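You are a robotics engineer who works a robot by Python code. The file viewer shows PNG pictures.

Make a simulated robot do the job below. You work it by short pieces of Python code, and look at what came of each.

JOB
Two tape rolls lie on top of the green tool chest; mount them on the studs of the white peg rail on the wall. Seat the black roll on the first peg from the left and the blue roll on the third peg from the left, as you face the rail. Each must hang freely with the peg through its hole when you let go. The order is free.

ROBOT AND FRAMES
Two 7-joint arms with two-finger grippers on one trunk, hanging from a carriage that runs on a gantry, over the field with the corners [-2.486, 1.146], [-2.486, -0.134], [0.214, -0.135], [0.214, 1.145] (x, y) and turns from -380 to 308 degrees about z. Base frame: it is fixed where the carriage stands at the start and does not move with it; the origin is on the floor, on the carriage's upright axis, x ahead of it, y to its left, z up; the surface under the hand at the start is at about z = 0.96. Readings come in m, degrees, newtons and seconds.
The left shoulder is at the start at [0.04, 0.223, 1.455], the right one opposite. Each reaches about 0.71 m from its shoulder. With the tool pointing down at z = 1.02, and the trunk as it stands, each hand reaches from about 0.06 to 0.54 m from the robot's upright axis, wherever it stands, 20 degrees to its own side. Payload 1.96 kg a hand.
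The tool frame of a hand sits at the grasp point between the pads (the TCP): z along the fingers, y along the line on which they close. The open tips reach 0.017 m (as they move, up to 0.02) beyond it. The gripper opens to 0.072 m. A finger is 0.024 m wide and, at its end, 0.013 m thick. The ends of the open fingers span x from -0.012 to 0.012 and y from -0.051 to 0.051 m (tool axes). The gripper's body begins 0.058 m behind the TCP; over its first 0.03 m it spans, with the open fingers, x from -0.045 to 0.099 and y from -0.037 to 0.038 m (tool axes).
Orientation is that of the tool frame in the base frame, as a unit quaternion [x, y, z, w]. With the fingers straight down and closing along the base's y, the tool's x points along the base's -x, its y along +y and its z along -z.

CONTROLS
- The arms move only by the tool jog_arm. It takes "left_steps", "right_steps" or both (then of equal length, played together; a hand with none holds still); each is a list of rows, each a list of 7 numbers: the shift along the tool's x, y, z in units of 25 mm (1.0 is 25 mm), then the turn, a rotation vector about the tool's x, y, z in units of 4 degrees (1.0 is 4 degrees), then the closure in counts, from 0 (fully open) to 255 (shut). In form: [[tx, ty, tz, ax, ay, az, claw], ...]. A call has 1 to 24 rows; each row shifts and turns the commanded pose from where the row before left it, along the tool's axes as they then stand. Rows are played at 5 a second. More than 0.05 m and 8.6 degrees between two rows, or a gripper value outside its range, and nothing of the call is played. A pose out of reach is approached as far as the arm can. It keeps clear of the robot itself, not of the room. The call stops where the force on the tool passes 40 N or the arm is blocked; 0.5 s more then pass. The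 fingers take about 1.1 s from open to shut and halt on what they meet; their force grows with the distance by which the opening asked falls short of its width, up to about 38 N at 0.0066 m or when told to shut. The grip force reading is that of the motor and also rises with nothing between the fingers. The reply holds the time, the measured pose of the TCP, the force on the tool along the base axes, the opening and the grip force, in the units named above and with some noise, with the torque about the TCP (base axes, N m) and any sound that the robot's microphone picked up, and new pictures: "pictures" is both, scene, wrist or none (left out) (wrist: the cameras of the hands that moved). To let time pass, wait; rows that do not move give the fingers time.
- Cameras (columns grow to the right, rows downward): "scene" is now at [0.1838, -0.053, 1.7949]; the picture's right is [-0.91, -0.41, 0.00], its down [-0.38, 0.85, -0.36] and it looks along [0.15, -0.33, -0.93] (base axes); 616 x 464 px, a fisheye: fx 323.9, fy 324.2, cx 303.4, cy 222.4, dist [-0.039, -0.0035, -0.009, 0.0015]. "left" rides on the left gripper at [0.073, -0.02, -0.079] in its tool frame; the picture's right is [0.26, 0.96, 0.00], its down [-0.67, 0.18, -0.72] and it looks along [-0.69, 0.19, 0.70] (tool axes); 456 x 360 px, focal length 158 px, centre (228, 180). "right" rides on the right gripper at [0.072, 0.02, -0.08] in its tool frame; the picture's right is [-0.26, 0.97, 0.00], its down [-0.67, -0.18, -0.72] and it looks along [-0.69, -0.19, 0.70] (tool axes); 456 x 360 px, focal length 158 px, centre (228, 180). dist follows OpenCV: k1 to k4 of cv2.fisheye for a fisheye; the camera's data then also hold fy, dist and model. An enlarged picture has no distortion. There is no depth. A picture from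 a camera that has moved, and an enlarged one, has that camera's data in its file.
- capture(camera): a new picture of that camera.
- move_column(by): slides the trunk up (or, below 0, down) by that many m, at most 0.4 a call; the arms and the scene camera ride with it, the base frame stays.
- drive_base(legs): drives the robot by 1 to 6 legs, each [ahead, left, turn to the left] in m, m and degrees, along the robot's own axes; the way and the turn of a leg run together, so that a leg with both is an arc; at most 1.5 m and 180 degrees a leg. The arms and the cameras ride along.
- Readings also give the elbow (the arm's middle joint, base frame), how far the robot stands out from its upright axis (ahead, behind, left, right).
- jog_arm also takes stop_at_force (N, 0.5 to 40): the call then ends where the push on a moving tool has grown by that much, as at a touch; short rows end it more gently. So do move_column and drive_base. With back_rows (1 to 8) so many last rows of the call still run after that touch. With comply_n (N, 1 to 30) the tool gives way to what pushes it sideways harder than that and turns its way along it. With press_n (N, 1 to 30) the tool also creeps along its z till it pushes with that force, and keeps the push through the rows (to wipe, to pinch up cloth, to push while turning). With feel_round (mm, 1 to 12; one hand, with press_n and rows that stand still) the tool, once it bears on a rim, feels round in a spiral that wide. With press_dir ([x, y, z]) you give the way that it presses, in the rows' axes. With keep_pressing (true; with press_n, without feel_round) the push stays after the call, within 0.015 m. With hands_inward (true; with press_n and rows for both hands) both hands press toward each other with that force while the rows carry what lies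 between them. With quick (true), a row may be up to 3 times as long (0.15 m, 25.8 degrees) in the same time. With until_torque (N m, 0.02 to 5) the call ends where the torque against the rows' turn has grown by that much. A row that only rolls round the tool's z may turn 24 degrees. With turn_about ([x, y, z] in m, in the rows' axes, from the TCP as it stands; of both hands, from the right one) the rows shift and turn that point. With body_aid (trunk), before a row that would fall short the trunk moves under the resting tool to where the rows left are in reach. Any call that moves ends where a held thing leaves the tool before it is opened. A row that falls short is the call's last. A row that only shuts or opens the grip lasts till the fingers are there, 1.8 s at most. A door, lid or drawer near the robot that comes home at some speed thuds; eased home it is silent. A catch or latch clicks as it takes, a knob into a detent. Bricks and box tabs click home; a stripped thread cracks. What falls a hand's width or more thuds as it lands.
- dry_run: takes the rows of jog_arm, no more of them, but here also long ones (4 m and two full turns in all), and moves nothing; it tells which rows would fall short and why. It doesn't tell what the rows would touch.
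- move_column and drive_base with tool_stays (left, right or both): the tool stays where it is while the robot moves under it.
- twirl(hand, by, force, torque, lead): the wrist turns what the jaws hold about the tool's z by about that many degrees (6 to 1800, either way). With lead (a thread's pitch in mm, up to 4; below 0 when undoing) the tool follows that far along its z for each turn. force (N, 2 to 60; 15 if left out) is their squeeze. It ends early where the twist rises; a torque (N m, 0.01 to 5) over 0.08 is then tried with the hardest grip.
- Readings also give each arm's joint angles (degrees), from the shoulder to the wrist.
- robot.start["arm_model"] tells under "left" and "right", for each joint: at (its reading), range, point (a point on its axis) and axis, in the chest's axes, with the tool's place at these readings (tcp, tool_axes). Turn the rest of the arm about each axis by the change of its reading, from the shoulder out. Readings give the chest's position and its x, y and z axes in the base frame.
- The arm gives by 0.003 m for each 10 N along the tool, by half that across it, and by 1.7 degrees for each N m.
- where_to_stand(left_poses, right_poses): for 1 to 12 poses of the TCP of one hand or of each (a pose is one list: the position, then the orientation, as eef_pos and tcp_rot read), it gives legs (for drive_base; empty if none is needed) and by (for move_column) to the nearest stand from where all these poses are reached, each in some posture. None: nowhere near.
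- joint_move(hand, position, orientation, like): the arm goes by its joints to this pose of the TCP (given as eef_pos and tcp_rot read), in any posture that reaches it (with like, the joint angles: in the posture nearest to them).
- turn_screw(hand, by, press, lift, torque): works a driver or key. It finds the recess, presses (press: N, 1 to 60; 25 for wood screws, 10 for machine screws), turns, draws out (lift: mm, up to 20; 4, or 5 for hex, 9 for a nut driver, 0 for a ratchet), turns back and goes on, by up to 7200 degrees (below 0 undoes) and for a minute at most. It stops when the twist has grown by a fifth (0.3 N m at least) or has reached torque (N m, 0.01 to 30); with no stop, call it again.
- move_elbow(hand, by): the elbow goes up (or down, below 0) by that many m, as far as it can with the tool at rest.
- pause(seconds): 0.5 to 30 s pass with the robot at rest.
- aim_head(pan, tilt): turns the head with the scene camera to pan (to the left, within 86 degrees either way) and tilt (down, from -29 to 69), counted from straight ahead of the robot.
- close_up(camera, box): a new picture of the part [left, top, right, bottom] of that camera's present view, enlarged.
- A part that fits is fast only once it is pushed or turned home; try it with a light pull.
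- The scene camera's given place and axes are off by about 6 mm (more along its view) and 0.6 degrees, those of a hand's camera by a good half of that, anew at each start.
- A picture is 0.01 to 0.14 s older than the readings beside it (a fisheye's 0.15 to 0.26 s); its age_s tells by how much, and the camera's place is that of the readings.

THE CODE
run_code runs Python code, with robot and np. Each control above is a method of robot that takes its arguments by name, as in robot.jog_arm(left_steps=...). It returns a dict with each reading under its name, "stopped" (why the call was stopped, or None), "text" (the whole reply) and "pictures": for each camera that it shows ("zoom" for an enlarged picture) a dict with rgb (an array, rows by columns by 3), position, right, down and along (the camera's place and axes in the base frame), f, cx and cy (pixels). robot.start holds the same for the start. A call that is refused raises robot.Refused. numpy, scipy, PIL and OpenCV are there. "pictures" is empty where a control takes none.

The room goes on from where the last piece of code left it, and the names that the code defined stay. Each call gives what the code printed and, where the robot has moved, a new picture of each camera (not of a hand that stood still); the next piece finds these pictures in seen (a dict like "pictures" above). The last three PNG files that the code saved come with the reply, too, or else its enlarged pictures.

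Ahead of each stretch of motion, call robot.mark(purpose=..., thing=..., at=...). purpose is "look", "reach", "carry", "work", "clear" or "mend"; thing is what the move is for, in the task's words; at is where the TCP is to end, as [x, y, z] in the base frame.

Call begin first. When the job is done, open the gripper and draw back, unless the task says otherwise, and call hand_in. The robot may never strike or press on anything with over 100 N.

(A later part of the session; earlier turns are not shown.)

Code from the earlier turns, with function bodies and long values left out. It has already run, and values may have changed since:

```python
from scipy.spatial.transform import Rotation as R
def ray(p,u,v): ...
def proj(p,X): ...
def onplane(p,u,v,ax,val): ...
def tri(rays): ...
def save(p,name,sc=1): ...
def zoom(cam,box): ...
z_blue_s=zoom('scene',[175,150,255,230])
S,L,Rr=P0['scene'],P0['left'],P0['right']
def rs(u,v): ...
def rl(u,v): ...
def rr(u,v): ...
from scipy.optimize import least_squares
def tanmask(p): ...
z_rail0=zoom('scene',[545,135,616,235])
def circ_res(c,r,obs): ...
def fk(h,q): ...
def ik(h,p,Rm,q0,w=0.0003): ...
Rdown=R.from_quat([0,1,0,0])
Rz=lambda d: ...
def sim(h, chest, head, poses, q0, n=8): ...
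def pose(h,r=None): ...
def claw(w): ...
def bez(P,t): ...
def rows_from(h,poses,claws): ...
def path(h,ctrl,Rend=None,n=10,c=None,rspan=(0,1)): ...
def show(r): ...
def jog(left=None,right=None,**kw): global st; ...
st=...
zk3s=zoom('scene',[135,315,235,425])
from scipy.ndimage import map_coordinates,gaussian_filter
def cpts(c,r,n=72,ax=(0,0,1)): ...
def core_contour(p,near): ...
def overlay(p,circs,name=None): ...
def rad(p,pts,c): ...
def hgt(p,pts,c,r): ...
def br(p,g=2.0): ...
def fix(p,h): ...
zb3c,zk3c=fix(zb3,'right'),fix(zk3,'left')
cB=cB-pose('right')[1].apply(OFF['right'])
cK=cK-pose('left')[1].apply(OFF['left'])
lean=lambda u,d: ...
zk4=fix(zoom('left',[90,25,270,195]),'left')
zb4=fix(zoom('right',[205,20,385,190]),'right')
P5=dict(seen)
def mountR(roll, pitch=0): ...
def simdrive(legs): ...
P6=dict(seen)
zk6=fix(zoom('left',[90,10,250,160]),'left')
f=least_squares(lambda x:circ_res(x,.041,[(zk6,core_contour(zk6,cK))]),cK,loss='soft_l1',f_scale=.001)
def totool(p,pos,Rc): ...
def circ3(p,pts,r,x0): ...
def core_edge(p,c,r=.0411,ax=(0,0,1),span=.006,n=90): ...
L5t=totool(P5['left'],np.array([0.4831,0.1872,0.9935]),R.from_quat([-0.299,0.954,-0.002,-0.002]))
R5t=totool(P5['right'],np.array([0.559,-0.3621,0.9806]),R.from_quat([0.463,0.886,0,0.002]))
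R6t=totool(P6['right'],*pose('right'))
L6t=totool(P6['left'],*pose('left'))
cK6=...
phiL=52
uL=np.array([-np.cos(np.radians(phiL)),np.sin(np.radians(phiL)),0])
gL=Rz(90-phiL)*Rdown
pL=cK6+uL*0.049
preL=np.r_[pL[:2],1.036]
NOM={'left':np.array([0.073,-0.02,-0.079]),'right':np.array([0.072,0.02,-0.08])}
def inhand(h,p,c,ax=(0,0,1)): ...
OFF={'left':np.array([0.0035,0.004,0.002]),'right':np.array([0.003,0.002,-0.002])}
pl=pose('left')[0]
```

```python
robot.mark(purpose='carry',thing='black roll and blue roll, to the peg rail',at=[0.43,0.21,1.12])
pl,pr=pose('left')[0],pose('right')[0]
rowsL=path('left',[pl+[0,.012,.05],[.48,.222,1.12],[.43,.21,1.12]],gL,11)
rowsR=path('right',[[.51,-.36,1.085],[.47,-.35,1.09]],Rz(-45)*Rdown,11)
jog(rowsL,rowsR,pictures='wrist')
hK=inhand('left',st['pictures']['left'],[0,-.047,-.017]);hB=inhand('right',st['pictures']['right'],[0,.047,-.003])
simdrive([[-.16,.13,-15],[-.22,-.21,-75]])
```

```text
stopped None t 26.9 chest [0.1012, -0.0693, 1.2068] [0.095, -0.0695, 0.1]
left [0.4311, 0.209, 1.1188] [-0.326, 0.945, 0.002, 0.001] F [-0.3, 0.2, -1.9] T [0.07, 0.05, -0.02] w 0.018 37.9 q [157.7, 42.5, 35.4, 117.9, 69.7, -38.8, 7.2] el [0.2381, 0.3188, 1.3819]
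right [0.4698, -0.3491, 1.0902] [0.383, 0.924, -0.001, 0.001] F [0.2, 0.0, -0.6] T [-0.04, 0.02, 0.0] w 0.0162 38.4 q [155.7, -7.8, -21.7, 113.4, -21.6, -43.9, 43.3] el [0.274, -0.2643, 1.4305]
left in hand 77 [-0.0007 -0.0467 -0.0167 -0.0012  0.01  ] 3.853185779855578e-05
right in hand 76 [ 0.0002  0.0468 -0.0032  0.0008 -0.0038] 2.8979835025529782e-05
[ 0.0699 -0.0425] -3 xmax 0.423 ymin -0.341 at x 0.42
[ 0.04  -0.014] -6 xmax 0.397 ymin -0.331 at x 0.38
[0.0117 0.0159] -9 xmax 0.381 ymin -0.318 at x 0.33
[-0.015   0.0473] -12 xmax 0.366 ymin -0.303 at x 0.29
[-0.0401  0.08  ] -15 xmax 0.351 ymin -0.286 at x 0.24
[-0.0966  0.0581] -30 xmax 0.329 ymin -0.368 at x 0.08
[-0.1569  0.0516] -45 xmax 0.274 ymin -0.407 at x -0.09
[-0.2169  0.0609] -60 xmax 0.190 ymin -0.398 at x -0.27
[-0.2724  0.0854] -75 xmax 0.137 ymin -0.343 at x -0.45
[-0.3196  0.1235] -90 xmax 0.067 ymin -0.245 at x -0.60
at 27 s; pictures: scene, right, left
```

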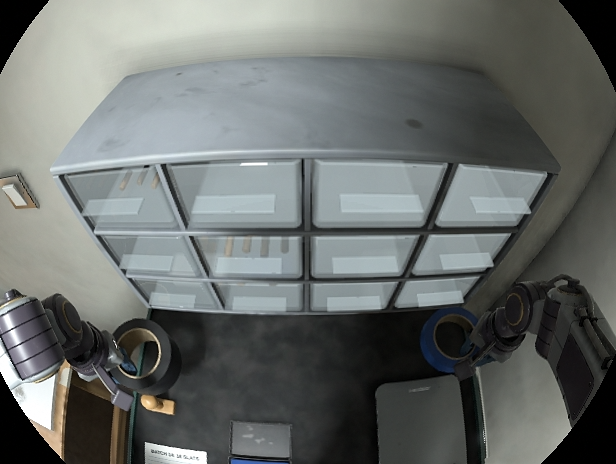

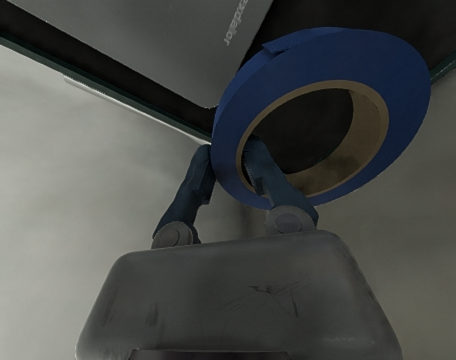

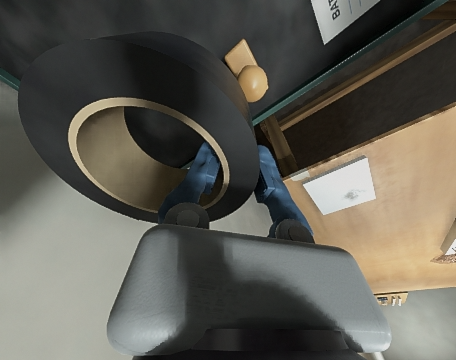

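```python
foot=onplane(S,558,331,1,-0.55);print('rack upright',foot,onplane(S,612,318,1,-0.55))
if foot[0]<-0.85:
    robot.mark(purpose='carry',thing='black roll and blue roll, to the peg rail',at=[-0.04,-0.205,1.12])
    st=robot.drive_base(legs=[[-.16,.13,-15],[-.22,-.21,-75]]);show(st)
```

```text
rack upright [-1.1889 -0.55    0.3681] [-1.1863 -0.55    0.8361]
stopped stopped in leg 2: the robot was blocked (the scanner: something stands in the base's way); the commanded pose is now the measured one t 34.1 chest [-0.1217, 0.0522, 1.205] [-0.1258, 0.0506, -36.3]
left [0.3089, 0.0825, 1.1195] [-0.014, 1.0, 0.001, 0.001] F [-0.2, -0.1, -2.2] T [0.09, 0.02, 0.0] w 0.018 37.7 q [157.7, 42.6, 35.4, 117.9, 69.8, -38.8, 7.1] el [0.2171, 0.2806, 1.3849]
right [0.0104, -0.3917, 1.0919] [0.652, 0.758, -0.001, 0.001] F [-0.5, 0.6, -1.6] T [-0.02, 0.05, 0.04] w 0.0162 37.6 q [155.7, -7.8, -21.7, 113.4, -21.6, -43.9, 43.3] el [-0.1004, -0.209, 1.433]
at 34 s; pictures: scene, right, left
```

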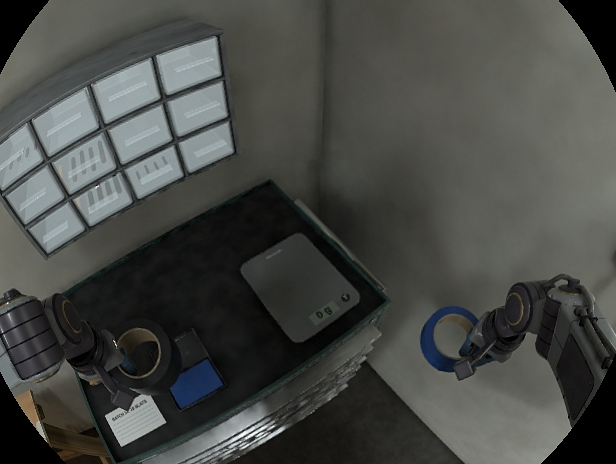

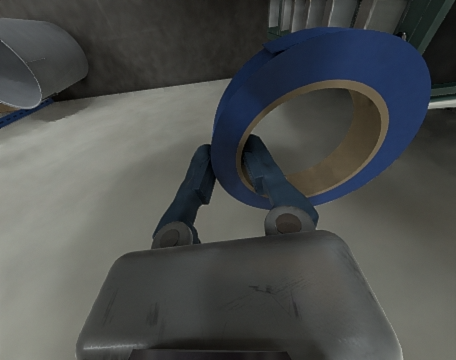

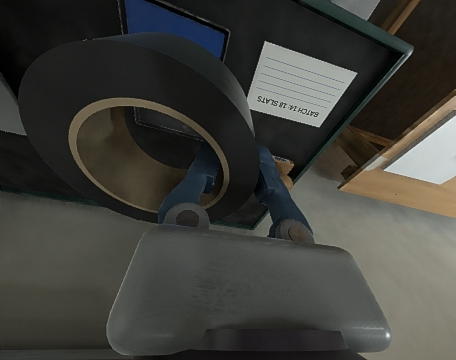

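```python
P7=dict(seen);print(st['text'])
robot.mark(purpose='look',thing='the way to the peg rail',at=st['right_eef_pos'])
r=robot.aim_head(pan=-85,tilt=10);S8=r['pictures']['scene'];save(br(S8,1.5),'a.png',2)
```

```text
clock: 34.1
left_eef_pos: [0.3089, 0.0825, 1.1195]
left_tcp_rot: [-0.014, 1.0, 0.001, 0.001]
left_ft_force: [-0.2, -0.1, -2.2]
left_ft_torque: [0.09, 0.02, 0.0]
left_gripper_width: 0.018
left_gripper_force: 37.7
left_joint angles: [157.7, 42.6, 35.4, 117.9, 69.8, -38.8, 7.1]
left_elbow: [0.2171, 0.2806, 1.3849]
right_eef_pos: [0.0104, -0.3917, 1.0919]
right_tcp_rot: [0.652, 0.758, -0.001, 0.001]
right_ft_force: [-0.5, 0.6, -1.6]
right_ft_torque: [-0.02, 0.05, 0.04]
right_gripper_width: 0.0162
right_gripper_force: 37.6
right_joint angles: [155.7, -7.8, -21.7, 113.4, -21.6, -43.9, 43.3]
right_elbow: [-0.1004, -0.209, 1.433]
trunk travel left (down, up): [-0.528, 0.312]
robot x, y, heading: [-0.1258, 0.0506, -36.3]
stands out: [0.413, 0.094, 0.461, 0.325]
chest position: [-0.1217, 0.0522, 1.205]
chest axes: [[0.8059, -0.5921, -0.0001], [0.5921, 0.8059, 0.0], [0.0001, -0.0001, 1.0]]
head pan, tilt: [-0.1, 50.0]
stops so far: 1
stopped in leg 2: the robot was blocked (the scanner: something stands in the base's way); the commanded pose is now the measured one
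at 36 s; pictures: scene, a.png
```

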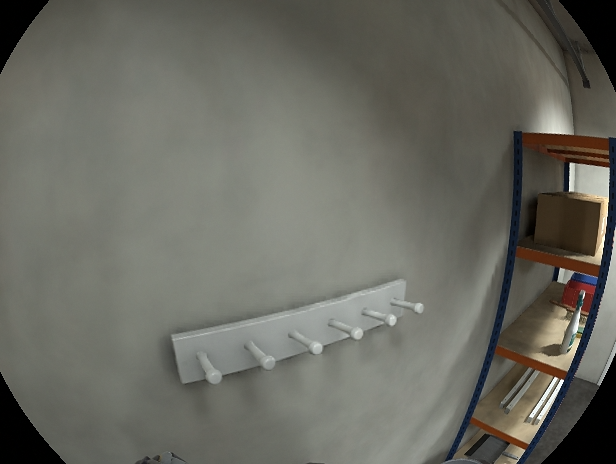

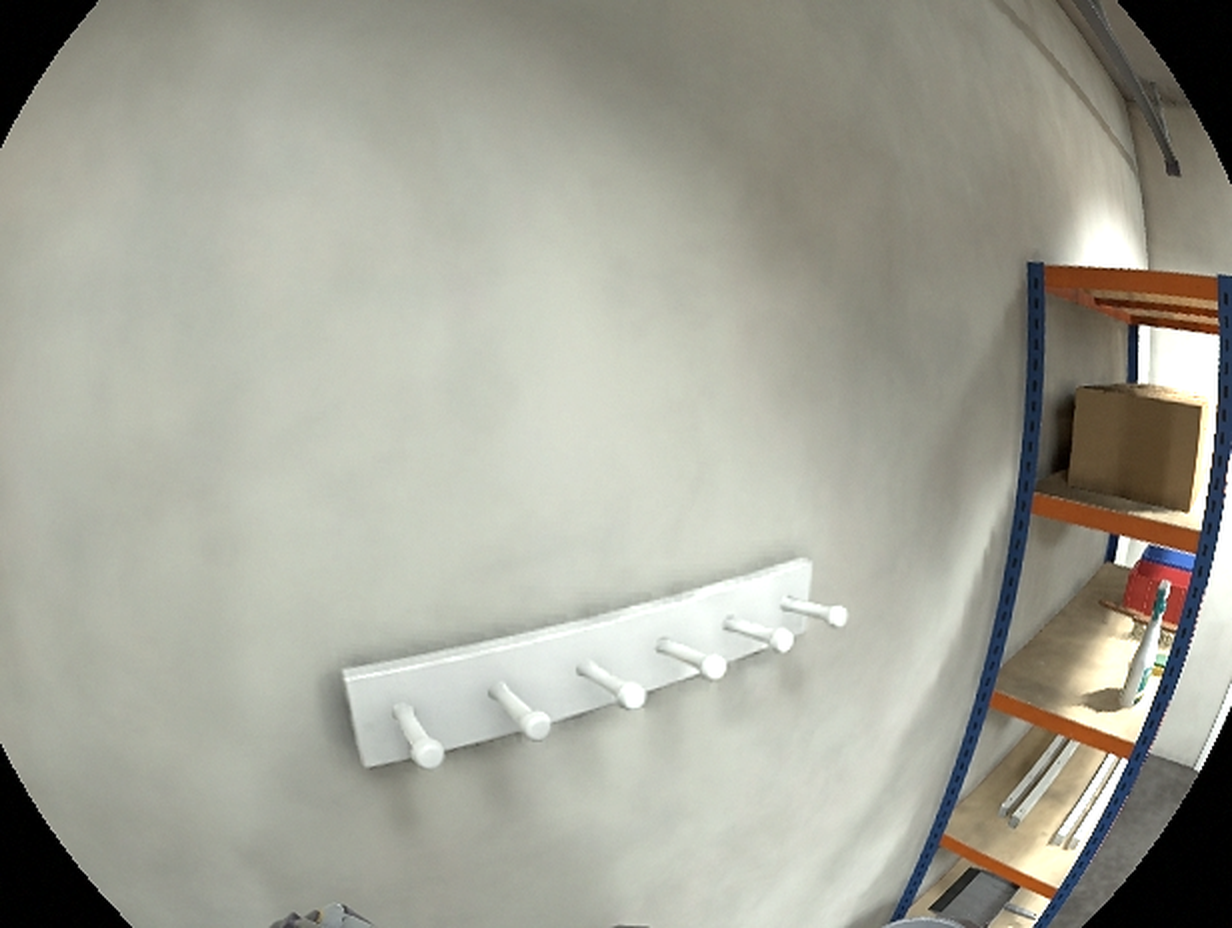

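```python
z_rail1=zoom('scene',[160,290,340,400])
zu=zoom('scene',[380,0,616,160]);print({k:(v if k!='rgb' else v.shape) for k,v in zu.items()})
zu2=zoom('scene',[0,0,616,464]);print(zu2['f'],zu2['cx'],zu2['cy'])
```

```text
{'position': array([-0.0438, -0.1271,  1.6332]), 'right': array([-0.854 ,  0.5202,  0.0001]), 'down': array([ 0.0901,  0.1482, -0.9849]), 'along': array([-0.5124, -0.8411, -0.1734]), 'f': 316.7, 'cx': -63.3, 'cy': 678.9, 'age_s': 0.22, 'rgb': (616, 616, 3)}
143.6 307.8 307.8
at 36 s; pictures: 057_zoom.png, 058_zoom.png, 059_zoom.png
```

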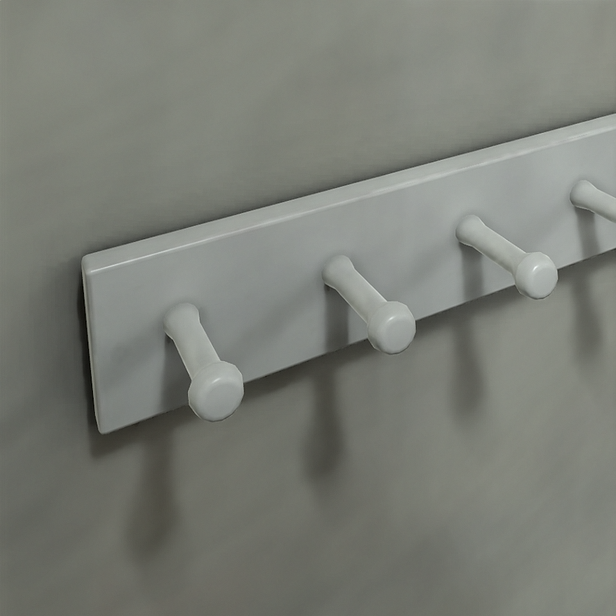

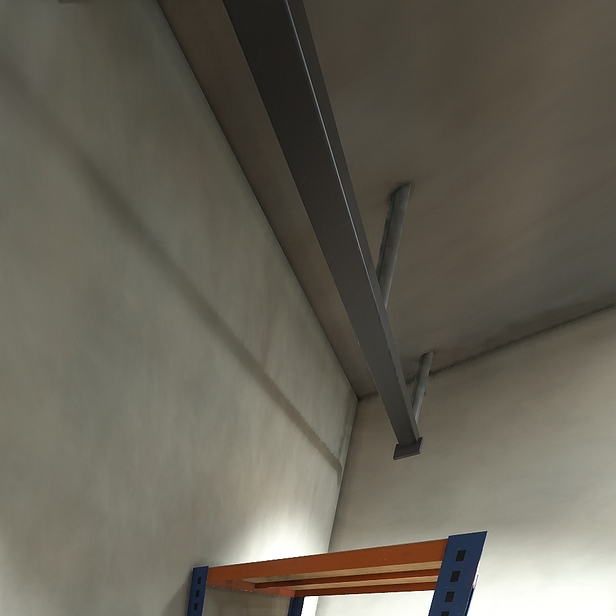

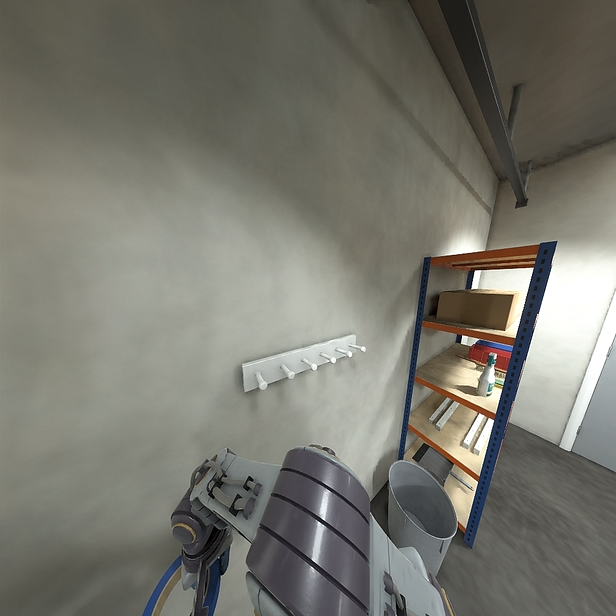

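```python
tips1=[(217,395),(394,331),(539,278)];tips0=[(127,367),(279,417),(440,468)]
for sh in(0,1):
    for i in range(3-sh): print(sh,i+sh,tri([ray(z_rail1,*tips1[i+sh]),ray(z_rail0,*tips0[i])]))
print('base2',tri([ray(z_rail1,338,271),ray(z_rail0,118,275)]),'base3',tri([ray(z_rail1,469,229),ray(z_rail0,258,323)]))
print([onplane(z_rail1,*t,1,-.495) for t in tips1])
w=robot.where_to_stand(left_poses=[[-.11,y,1.32]+list(mountR(40).as_quat()) for y in(-.42,-.54)],right_poses=[[-.34,y,1.32]+list(mountR(-45).as_quat()) for y in(-.42,-.54)]);print(w['text'])
za=zoom('scene',[590,0,616,464]);print(za['f'],za['cx'],za['cy'])
zb=zoom('scene',[0,0,616,20]);print(zb['f'],zb['cx'],zb['cy'])
zc=zoom('scene',[0,444,616,464]);print(zc['f'],zc['cx'],zc['cy'])
save(za,'a.png');save(zb,'b.png');save(zc,'c.png')
```

```text
0 0 (array([-0.0943, -0.3545,  1.4789]), [0.016763989106468646, 0.01676398910646875])
0 1 (array([-0.1408, -0.344 ,  1.4883]), [0.01807258938259003, 0.018072589382590064])
0 2 (array([-0.1836, -0.3347,  1.4971]), [0.01968547846765633, 0.01968547846765655])
1 1 (array([-0.2003, -0.476 ,  1.3736]), [0.007549300998310368, 0.007549300998310022])
1 2 (array([-0.2833, -0.4791,  1.3714]), [0.007921361778149607, 0.007921361778149876])
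base2 (array([-0.2077, -0.5643,  1.3553]), [0.00871514597817575, 0.00871514597817584]) base3 (array([-0.29  , -0.5627,  1.3557]), [0.008097249031895449, 0.008097249031895619])
[array([-0.1223, -0.495 ,  1.3504]), array([-0.2076, -0.495 ,  1.3502]), array([-0.2929, -0.495 ,  1.3503])]
legs: [[0.075, 0.0, 0.0], [0.0, 0.0, -60.0]]
by: 0.0
143.6 307.8 307.8
143.6 307.8 307.8
143.6 307.8 307.8
at 36 s; pictures: scene, a.png, b.png, c.png
```

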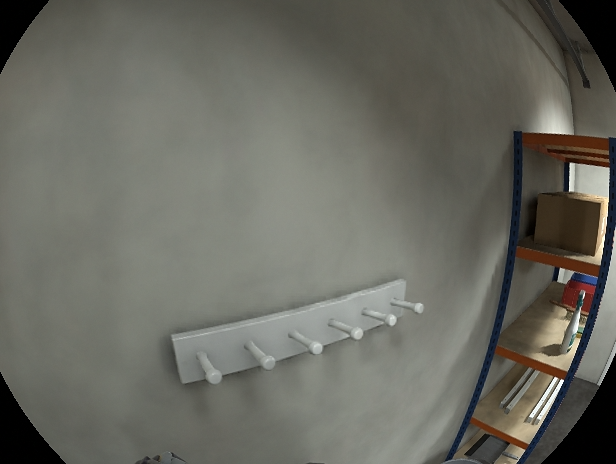

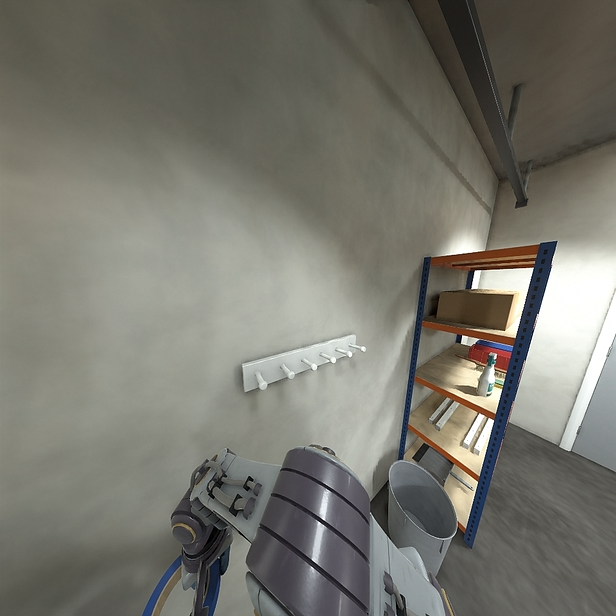

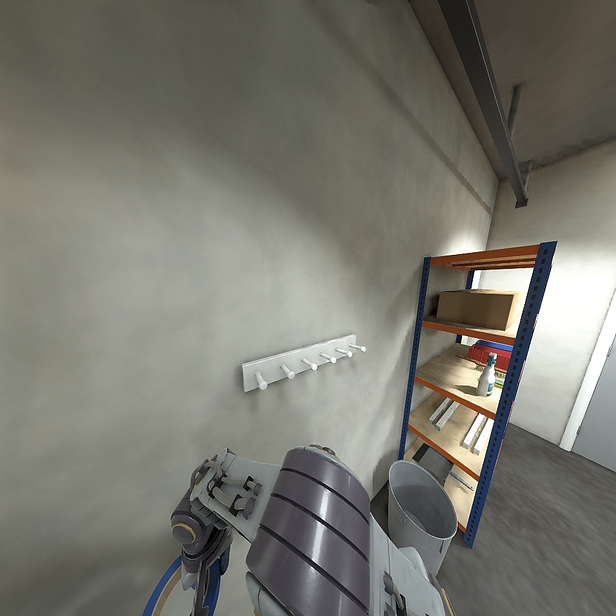

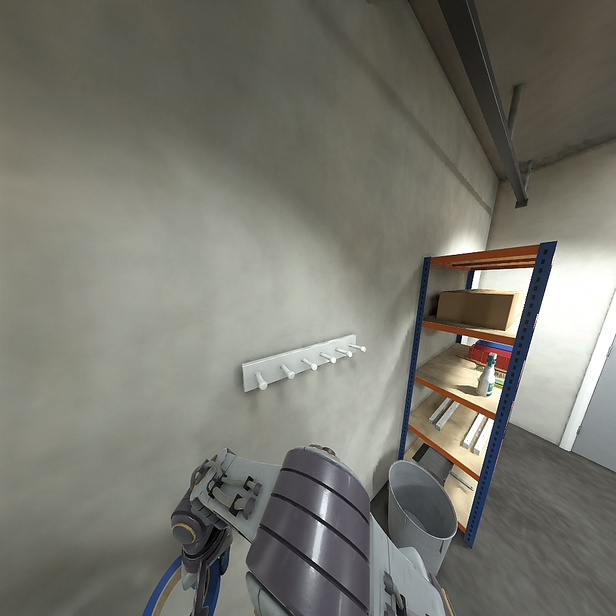

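```python
def stand(w):
    if w.get('legs') is None: return None
    c=np.array(st['robot x, y, heading'][:2]+[0]);th=st['robot x, y, heading'][2]
    for a,l,t in w['legs']:
        for i in range(20): c=c+Rz(th+t/40).apply([a/20,l/20,0]);th+=t/20
    return c[:2].round(3).tolist(),round(th),w['by']
for dx,dy in((0,0.05),(0,.1),(0,.2),(-.1,0),(-.2,0),(-.1,.1),(-.2,.1),(-.35,0),(-.35,.15)):
    w=robot.where_to_stand(left_poses=[[-.09+dx,y+dy,1.32]+list(mountR(40).as_quat()) for y in(-.42,-.54)],right_poses=[[-.32+dx,y+dy,1.32]+list(mountR(-45).as_quat()) for y in(-.42,-.54)])
    print(dx,dy,stand(w))
```

```text
0 0.05 None
0 0.1 None
0 0.2 None
-0.1 0 None
-0.2 0 ([-0.485, -0.058], -66, 0.3)
-0.1 0.1 None
-0.2 0.1 None
-0.35 0 ([-0.44, 0.002], -96, 0.0)
-0.35 0.15 None
at 36 s; pictures: scene
```

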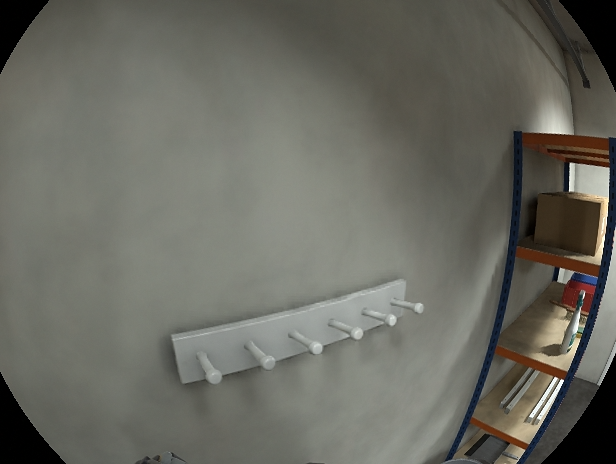

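```python
robot.mark(purpose='carry',thing='black roll and blue roll, to the peg rail',at=[0.17,-0.33,1.12])
st=robot.drive_base(legs=[[0.052,0.024,0],[0,0,-62]]);show(st)
if not st['stopped']:
    robot.mark(purpose='look',thing='white peg rail',at=st['left_eef_pos'])
    st=robot.aim_head(pan=-6,tilt=35)
```

```text
stopped None t 39.6 chest [-0.0647, 0.0391, 1.205] [-0.0635, 0.0412, -98.2]
left [0.1641, -0.3269, 1.1192] [0.503, 0.865, 0.001, 0.002] F [0.8, 0.3, -2.1] T [0.06, -0.1, 0.01] w 0.018 38.2 q [157.7, 42.5, 35.4, 117.9, 69.8, -38.8, 7.1] el [0.2992, -0.151, 1.3829]
right [-0.3932, -0.2856, 1.092] [0.95, 0.313, -0.001, 0.001] F [0.6, 0.5, -0.3] T [0.02, 0.02, -0.02] w 0.0162 38.2 q [155.7, -7.7, -21.7, 113.4, -21.6, -43.9, 43.3] el [-0.2833, -0.0985, 1.4333]
at 42 s; pictures: scene, right, left
```

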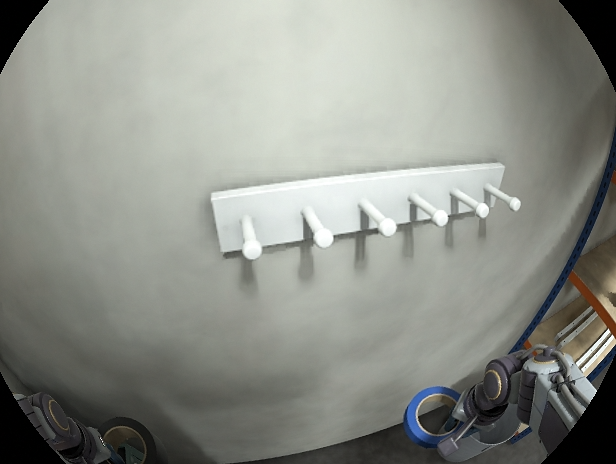

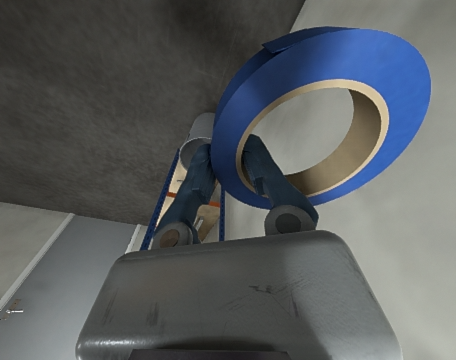

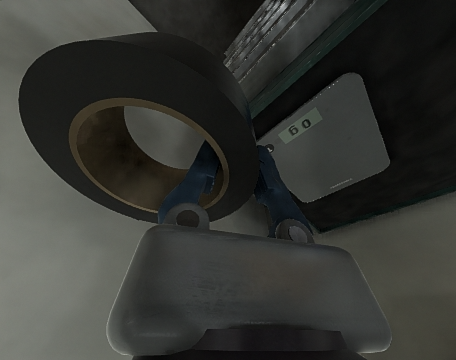

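```python
P9=dict(seen)
z_rail2=zoom('scene',[205,170,405,280]);print(z_rail2['position'],z_rail2['f'])
hK=inhand('left',P9['left'],[0,-.047,-.017]);hB=inhand('right',P9['right'],[0,.047,-.003])
```

```text
[-0.1101 -0.2084  1.5908] 950.2
left in hand 75 [-0.0012 -0.0465 -0.0166 -0.0073  0.0155] 3.796431006402451e-05
right in hand 75 [ 0.0007  0.0469 -0.003   0.004  -0.0044] 2.20163614080629e-05
at 42 s; pictures: 078_zoom.png
```

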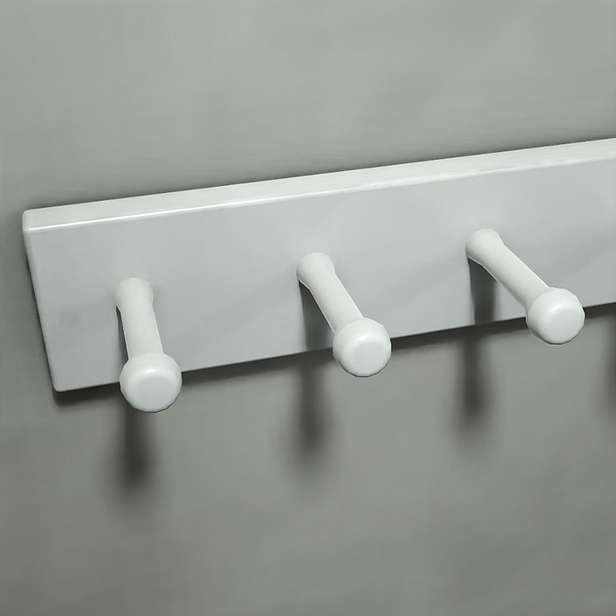

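```python
def sfix(p,e):
    q=dict(p);M=np.array([p['right'],p['down'],p['along']]).T
    q['position']=np.array(p['position'])+M@e[:3];M2=M@R.from_rotvec(e[3:6]).as_matrix()
    q['right'],q['down'],q['along']=M2.T;return q
tipobs=[(z_rail0,1,(127,367)),(z_rail0,2,(279,417)),(z_rail0,3,(440,468)),(z_rail1,0,(217,397)),(z_rail1,1,(395,333)),(z_rail1,2,(541,280)),(z_rail2,0,(153,391)),(z_rail2,1,(367,355)),(z_rail2,2,(563,323))]
baseobs=[(z_rail0,2,(257,322)),(z_rail0,3,(406,370)),(z_rail1,0,(181,320)),(z_rail1,1,(338,271)),(z_rail1,2,(470,230)),(z_rail2,0,(134,294)),(z_rail2,1,(315,269)),(z_rail2,2,(484,245))]
ringobs=[]
for p,c in((z_blue_s,np.array([.5955,-.3335,.983])),(zk3s,np.array([.508,.151,1.006]))):
    c1=c.copy()
    for it in range(3):
        pts=core_edge(p,c1,span=.012 if it==0 else .004);c1=least_squares(lambda x:circ_res(x,.0411,[(p,pts)]),c1,loss='soft_l1',f_scale=.0003).x
    ringobs.append((p,c,proj(p,c1)));print(c,c1)
def ba(x):
    e=x[:6];out=list(e[:3]/[.005,.005,.008])+list(e[3:]/.009)
    for p,i,uv in tipobs: out+=list((proj(sfix(p,e),[x[6]-i*x[7],x[8],x[9]])-uv)/p['f']/.003)
    for p,i,uv in baseobs: out+=list((proj(sfix(p,e),[x[6]-i*x[7],x[10],x[11]])-uv)/p['f']/.003)
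    for p,c,uv in ringobs: out+=list((proj(sfix(p,e),c)-uv)/p['f']/.004)
    return out
o=least_squares(ba,[0]*6+[-.12,.085,-.49,1.36,-.57,1.35]);BA=o.x;print(BA,np.sqrt(np.diag(np.linalg.inv(o.jac.T@o.jac))),np.abs(o.fun).max())
d=(np.array([BA[6],BA[8],BA[9]])-z_rail2['position'])@z_rail2['along'];print('knob dia',62*d/z_rail2['f'],'shaft',32*(d+.04)/z_rail2['f'])
```

```text
[ 0.5955 -0.3335  0.983 ] [ 0.5967 -0.3287  0.9872]
[0.508 0.151 1.006] [0.5    0.1523 1.0063]
[ 0.0028 -0.0035  0.0113 -0.0018 -0.0044  0.0049 -0.1262  0.0828 -0.4928
  1.3589 -0.57    1.3494] [0.0023 0.0024 0.0012 0.0037 0.0024 0.0018 0.0019 0.001  0.0039 0.0029
 0.0048 0.0032] 1.412238415499992
knob dia 0.023622338920962525 shaft 0.013539259751195926
at 42 s; pictures: none, as the robot has not moved
```

```python
tip=lambda i:np.array([BA[6]-i*BA[7],BA[8],BA[9]]);root=lambda i:np.array([BA[6]-i*BA[7],BA[10],BA[11]])
mL,mR=mountR(40),mountR(-42)
WK,WB=0.048,0.024
def tcp_for(face,Rm,hh): return np.array(face)-Rm.apply(hh[:3])   # face: centre of the roll's near face
preL=tcp_for(tip(0)+[0,.022+WK,-.012],mL,hK);preR=tcp_for(tip(2)+[0,.022+WB,-.012],mR,hB);print(preL,preR)
pl,pr=pose('left')[0],pose('right')[0]
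N=20
rowsL=path('left',[[.06,-.37,1.17],preL+[.02,.03,-.02],preL],mL,N,rspan=(0,.93))
rowsR=path('right',[[-.38,-.35,1.15],preR+[-.005,.03,-.02],preR],mR,N,rspan=(0,.93))
def play(h,rows):
    p,Rc=pose(h);out=[]
    for r_ in rows:
        p=p+Rc.apply(np.array(r_[:3])*.025);Rc=Rc*R.from_rotvec(np.array(r_[3:6])*4,degrees=True);out.append((p,Rc))
    return out
for h,rows,hh,W in(('left',rowsL,hK,WK),('right',rowsR,hB,WB)):
    ps=play(h,rows);ring=cpts(hh[:3]+[0,0,W],.058,24)
    print(h,'ymin',[round((p+Rc.apply(ring))[:,1].min(),3) for p,Rc in ps])
    for o in sim(h,np.array(st['chest position']),st['robot x, y, heading'][2],ps,st[h+'_joint angles'],1)[3::4]: print('  ',o)
print(robot.dry_run(left_steps=rowsL,right_steps=rowsR)['text'])
```

```text
[-0.0914 -0.4394  1.3161] [-0.327  -0.4498  1.316 ]
left ymin [np.float64(-0.412), np.float64(-0.417), np.float64(-0.424), np.float64(-0.431), np.float64(-0.438), np.float64(-0.445), np.float64(-0.452), np.float64(-0.459), np.float64(-0.464), np.float64(-0.467), np.float64(-0.47), np.float64(-0.471), np.float64(-0.471), np.float64(-0.47), np.float64(-0.469), np.float64(-0.467), np.float64(-0.465), np.float64(-0.467), np.float64(-0.469), np.float64(-0.471)]
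   (array([159.,  41.,  43., 122.,  65., -31.,  20.]), np.float64(0.0), np.float64(0.0), array([ 0.29 , -0.147,  1.394]), array([ 0.12 , -0.259,  1.362]))
   (array([160.,  29.,  53., 124.,  62., -16.,  38.]), np.float64(0.0), np.float64(0.0), array([ 0.243, -0.142,  1.424]), array([ 0.057, -0.219,  1.381]))
   (array([161.,  10.,  58., 117.,  64.,   3.,  54.]), np.float64(0.0), np.float64(0.0), array([ 0.159, -0.131,  1.447]), array([-0.026, -0.192,  1.379]))
   (array([160.,  -7.,  55., 108.,  69.,  20.,  66.]), np.float64(0.0), np.float64(0.0), array([ 0.084, -0.126,  1.441]), array([-0.088, -0.193,  1.348]))
   (array([159., -11.,  53., 103.,  70.,  24.,  68.]), np.float64(0.0), np.float64(0.0), array([ 0.064, -0.128,  1.433]), array([-0.105, -0.203,  1.341]))
right ymin [np.float64(-0.385), np.float64(-0.391), np.float64(-0.398), np.float64(-0.407), np.float64(-0.416), np.float64(-0.426), np.float64(-0.435), np.float64(-0.444), np.float64(-0.452), np.float64(-0.458), np.float64(-0.463), np.float64(-0.466), np.float64(-0.468), np.float64(-0.468), np.float64(-0.468), np.float64(-0.466), np.float64(-0.465), np.float64(-0.466), np.float64(-0.469), np.float64(-0.471)]
   (array([161.,  -9., -21., 116., -22., -35.,  43.]), np.float64(0.0), np.float64(0.0), array([-0.276, -0.079,  1.442]), array([-0.375, -0.223,  1.334]))
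   (array([170., -11., -19., 119., -24., -18.,  44.]), np.float64(0.0), np.float64(0.0), array([-0.259, -0.045,  1.454]), array([-0.357, -0.201,  1.363]))
   (array([170., -23., -26., 118., -37.,   8.,  50.]), np.float64(0.0013), np.float64(0.3), array([-0.211, -0.048,  1.442]), array([-0.338, -0.196,  1.377]))
   (array([168., -23., -21., 118., -31.,  34.,  50.]), np.float64(0.0), np.float64(0.0), array([-0.21 , -0.057,  1.438]), array([-0.324, -0.211,  1.363]))
   (array([166., -23., -20., 115., -28.,  39.,  52.]), np.float64(0.0), np.float64(0.0), array([-0.211, -0.066,  1.435]), array([-0.32 , -0.223,  1.359]))
every row is in reach
at 42 s; pictures: scene
```

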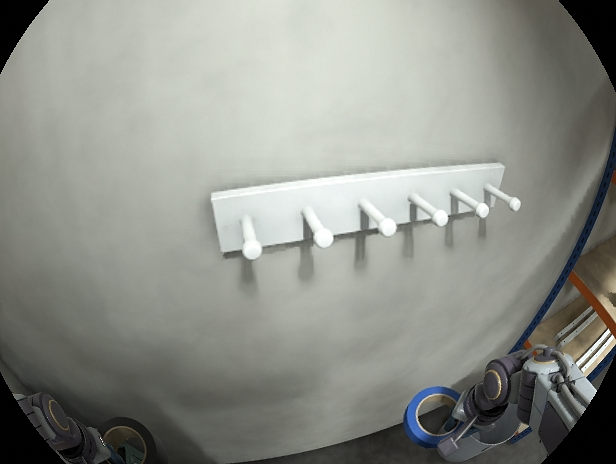

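```python
robot.mark(purpose='carry',thing='black roll to the first peg, blue roll to the third peg',at=list(map(float,preL)))
jog(rowsL,rowsR)
```

```text
stopped None t 47.4 chest [-0.0647, 0.0391, 1.205] [-0.0635, 0.0412, -98.2]
left [-0.0908, -0.4385, 1.3174] [0.297, 0.641, -0.641, 0.301] F [0.4, 0.4, -2.3] T [0.0, -0.05, 0.02] w 0.018 38.6 q [157.4, -10.5, 53.5, 102.4, 71.7, 24.8, 67.2] el [0.0644, -0.1313, 1.4344]
right [-0.3281, -0.4472, 1.316] [0.644, 0.287, -0.288, 0.648] F [0.6, 0.8, -0.8] T [0.0, 0.03, 0.02] w 0.0162 38.0 q [144.3, 49.9, 54.6, 115.9, 25.9, 39.2, -3.8] el [-0.4909, -0.0631, 1.3483]
at 47 s; pictures: scene, right, left
```

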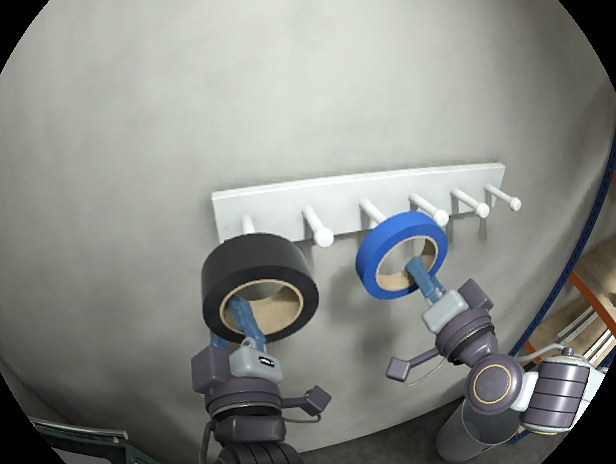

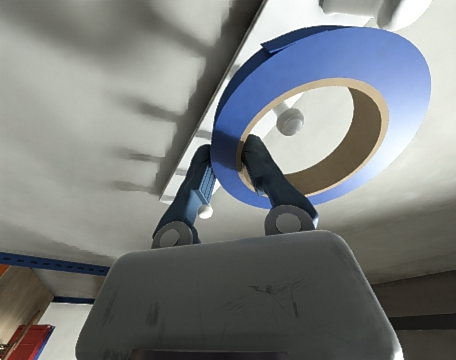

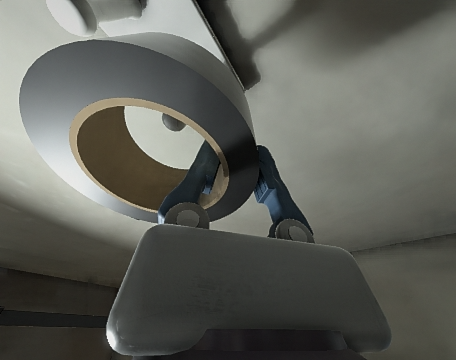

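```python
P10=dict(seen)
hK=inhand('left',P10['left'],[0,-.047,-.017]);hB=inhand('right',P10['right'],[0,.047,-.003])
zl=fix(zoom('left',[20,0,290,213]),'left');zr=fix(zoom('right',[150,0,450,237]),'right')
pegs=[]
for i in range(6):
    pegs+= [cpts(tip(i)+[0,-.006,-.001],.0122,16,(0,1,.12)),cpts(root(i),.009,10,(0,1,0)),[tip(i)]]
save(overlay(zl,pegs),'a.png',2);save(overlay(zr,pegs),'b.png',2)
zs=sfix(zoom('scene',[190,180,460,360]),BA[:6])
rings=[pose(h)[0]+pose(h)[1].apply(cpts(hh[:3],.0411,36)) for h,hh in(('left',hK),('right',hB))]
overlay(zs,pegs+rings,'c.png')
print([proj(zr,tip(i))*2 for i in range(6)],[proj(zl,tip(i))*2 for i in range(2)])
```

```text
left in hand 78 [-0.0013 -0.0465 -0.0165 -0.008   0.0235] 4.388360813034273e-05
right in hand 75 [ 0.0011  0.047  -0.0025  0.0032 -0.0091] 4.0513348588219755e-05
[array([ 2356.7565, -1523.6488]), array([821.6954,   4.9015]), array([439.6068, 385.3695]), array([266.1508, 558.0899]), array([167.0949, 656.7256]), array([103.0238, 720.5249])] [array([513.9005, 425.1162]), array([146.8637,  61.4081])]
at 47 s; pictures: a.png, b.png, c.png
```

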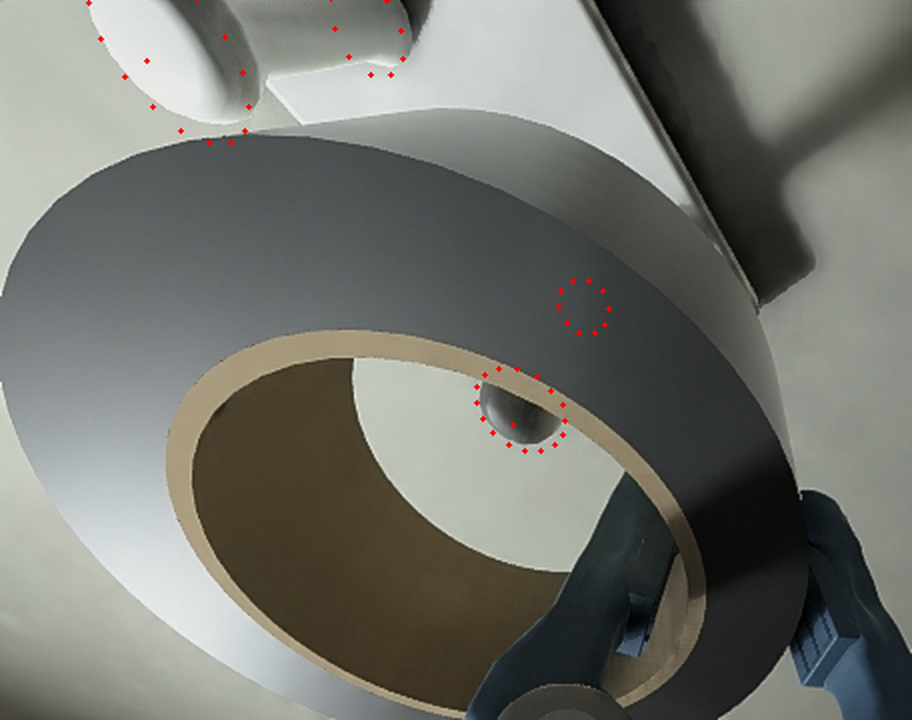

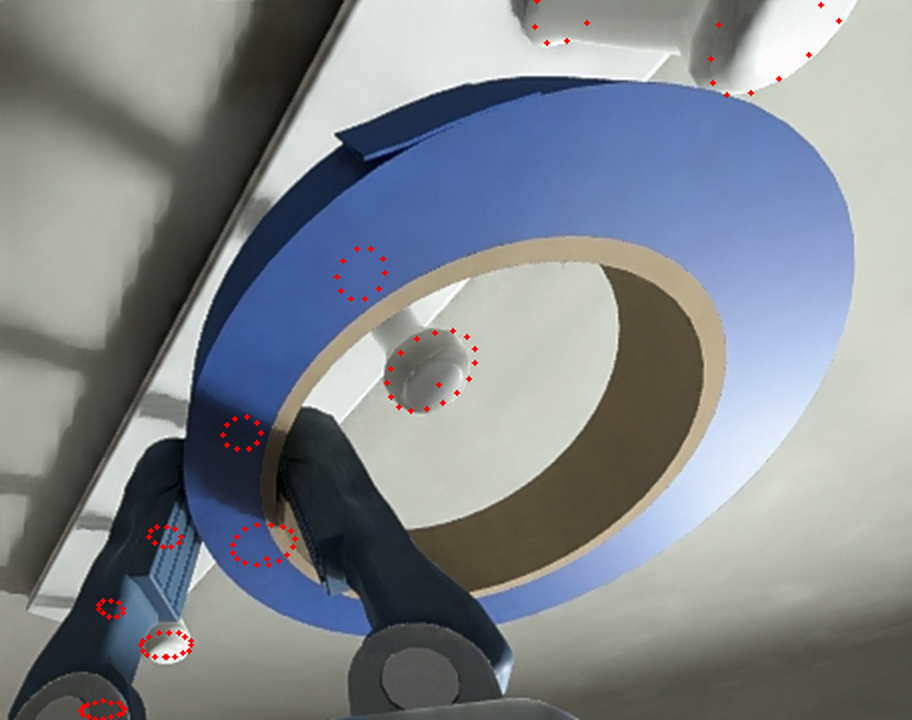

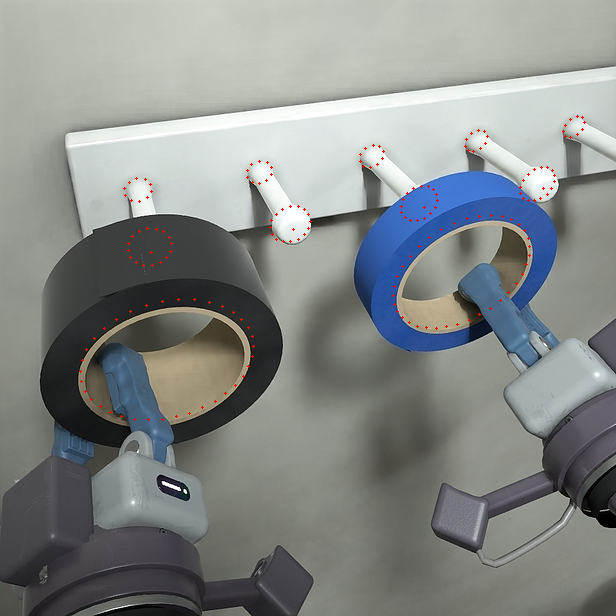

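```python
inL=tcp_for([tip(0)[0],-0.5145,1.341],mL,hK);inR=tcp_for([tip(2)[0]-.001,-0.535,1.341],mR,hB)
robot.mark(purpose='carry',thing='black roll onto the first peg, blue roll onto the third peg',at=list(map(float,inL+[0,0,-.018])))
def slide(h,end,Rm):
    p=pose(h)[0];pts=[p+(end-p)*a for a in np.linspace(0,.94,9)[1:]]+[end+[0,0,-.001],end+[0,0,-.006],end+[0,0,-.010],end+[0,0,-.012]]
    return rows_from(h,[(x,Rm) for x in pts],[255]*len(pts))
jog(slide('left',inL,mL),slide('right',inR,mR),stop_at_force=5)
```

```text
stopped None t 52.2 chest [-0.0647, 0.0392, 1.205] [-0.0635, 0.0412, -98.2]
left [-0.092, -0.5316, 1.2956] [-0.301, -0.64, 0.641, -0.298] F [0.2, 0.1, -1.6] T [0.04, -0.11, 0.03] w 0.018 38.1 q [144.1, -11.1, 41.5, 83.6, 55.5, 29.6, 52.5] el [0.0599, -0.1864, 1.3955]
right [-0.3297, -0.5375, 1.2961] [0.647, 0.287, -0.285, 0.646] F [0.2, -0.7, -1.6] T [0.01, 0.03, 0.0] w 0.0162 38.2 q [131.7, 36.2, 52.1, 91.9, 12.4, 32.4, -8.7] el [-0.4503, -0.1239, 1.3416]
at 52 s; pictures: scene, right, left
```

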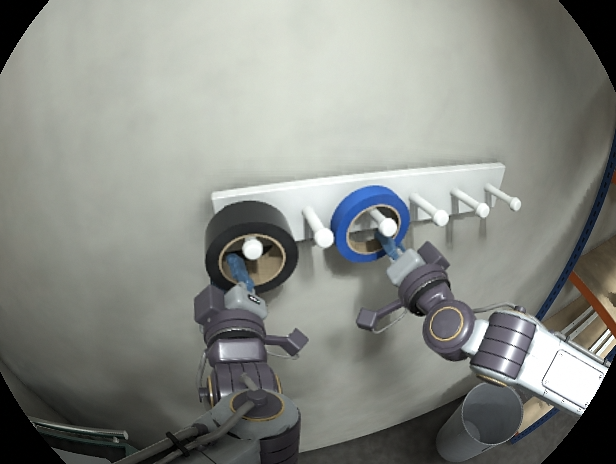

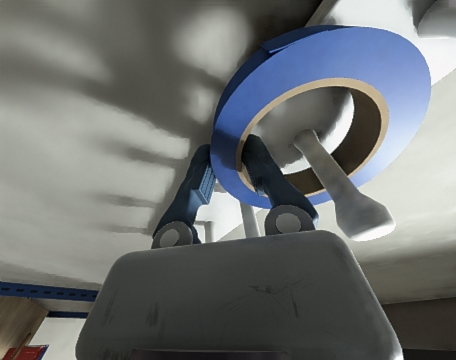

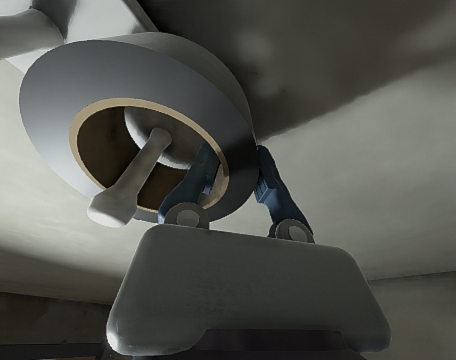

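```python
P11=dict(seen)
hK=inhand('left',P11['left'],[0,-.047,-.017]);hB=inhand('right',P11['right'],[0,.047,-.003])
zl2=fix(zoom('left',[55,90,245,240]),'left');zr2=fix(zoom('right',[215,70,443,250]),'right')
rings=[pose(h)[0]+pose(h)[1].apply(cpts(hh[:3],.0381,36)) for h,hh in(('left',hK),('right',hB))]
print([r_.mean(0) for r_ in rings])
q=dict(zl2);q['rgb']=br(zl2,1.7)
save(overlay(q,pegs[:3]+rings[:1]),'a.png',2);save(overlay(zr2,pegs[6:9]+rings[1:]),'b.png',2)
zs2=sfix(zoom('scene',[195,170,425,310]),BA[:6]);overlay(zs2,rings,'c.png')
```

```text
left in hand 70 [-0.0013 -0.0467 -0.0166 -0.0102  0.0215] 4.7896941004450105e-05
right in hand 70 [ 0.001   0.0467 -0.0026  0.0014 -0.0108] 3.671985977613326e-05
[array([-0.1269, -0.5149,  1.3266]), array([-0.2945, -0.5349,  1.3268])]
at 52 s; pictures: a.png, b.png, c.png
```

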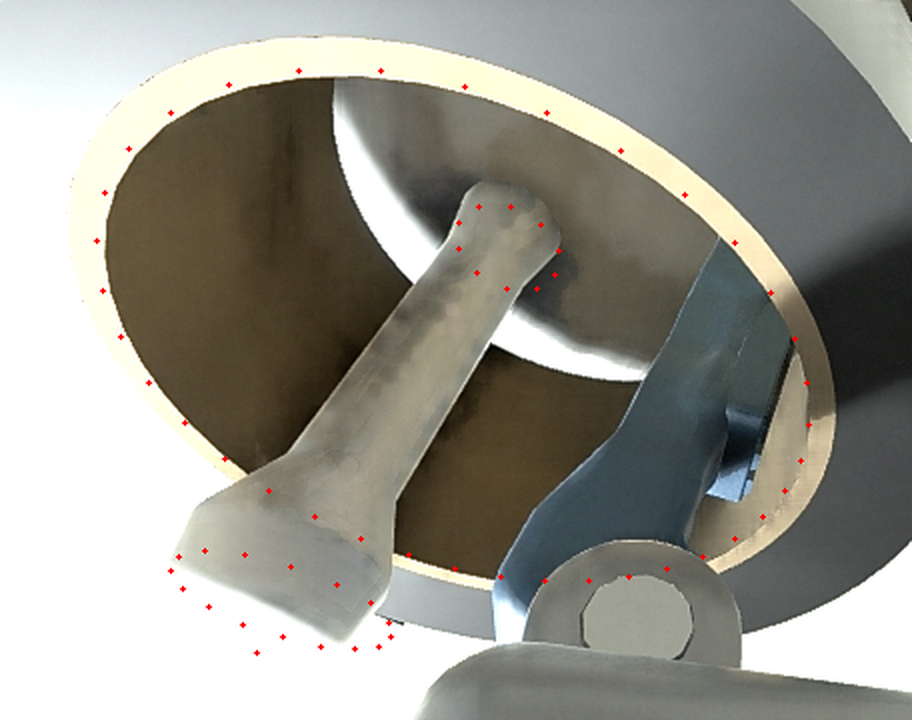

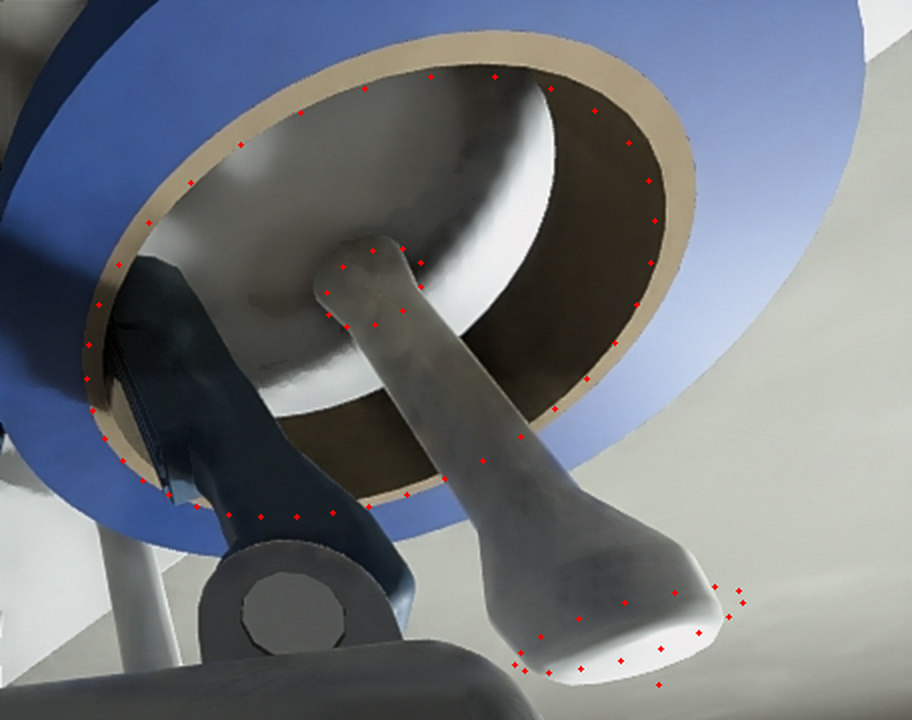

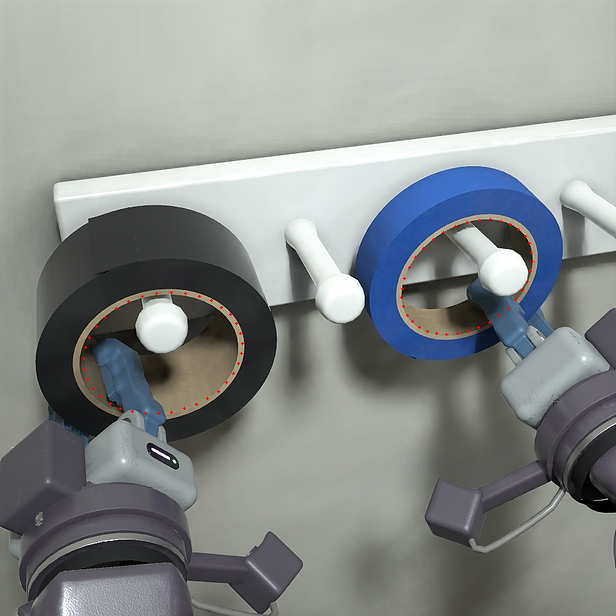

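```python
for h,z,hh,i,pts in(('left',zl2,hK,0,dict(root=((459,205),(561,250)),mid=((352,375),(450,417)),neck=((288,454),(394,503)),knob=((183,535),(372,607)))),
                  ('right',zr2,hB,2,dict(root=((315,297),(403,250)),mid=((412,424),(492,378)),neck=((478,527),(580,489)),knob=((512,650),(703,578))))):
    p,Rc=pose(h);q=dict(z);q['position']=p+Rc.apply(NOM[h]-OFF[h]);c=p+Rc.apply(hh[:3])
    for k,(a,b) in pts.items():
        o,d1=ray(q,a[0]/2,a[1]/2);_,d2=ray(q,b[0]/2,b[1]/2);d=(d1+d2)/np.linalg.norm(d1+d2);t=(tip(i)[0]-.001-o[0])/d[0]
        print(h,k,o+d*t-c,'dia %.4f'%(t*np.arccos(d1@d2)))
```

```text
left root [-0.0003 -0.0657  0.0259] dia 0.0193
left mid [-0.0003 -0.0215  0.0318] dia 0.0146
left neck [-0.0003 -0.007   0.0366] dia 0.0149
left knob [-0.0003  0.0085  0.0382] dia 0.0230
right root [ 0.0018 -0.0318  0.0143] dia 0.0167
right mid [0.0018 0.0014 0.0196] dia 0.0127
right neck [0.0018 0.0218 0.022 ] dia 0.0126
right knob [0.0018 0.0377 0.023 ] dia 0.0206
at 52 s; pictures: none, as the robot has not moved
```

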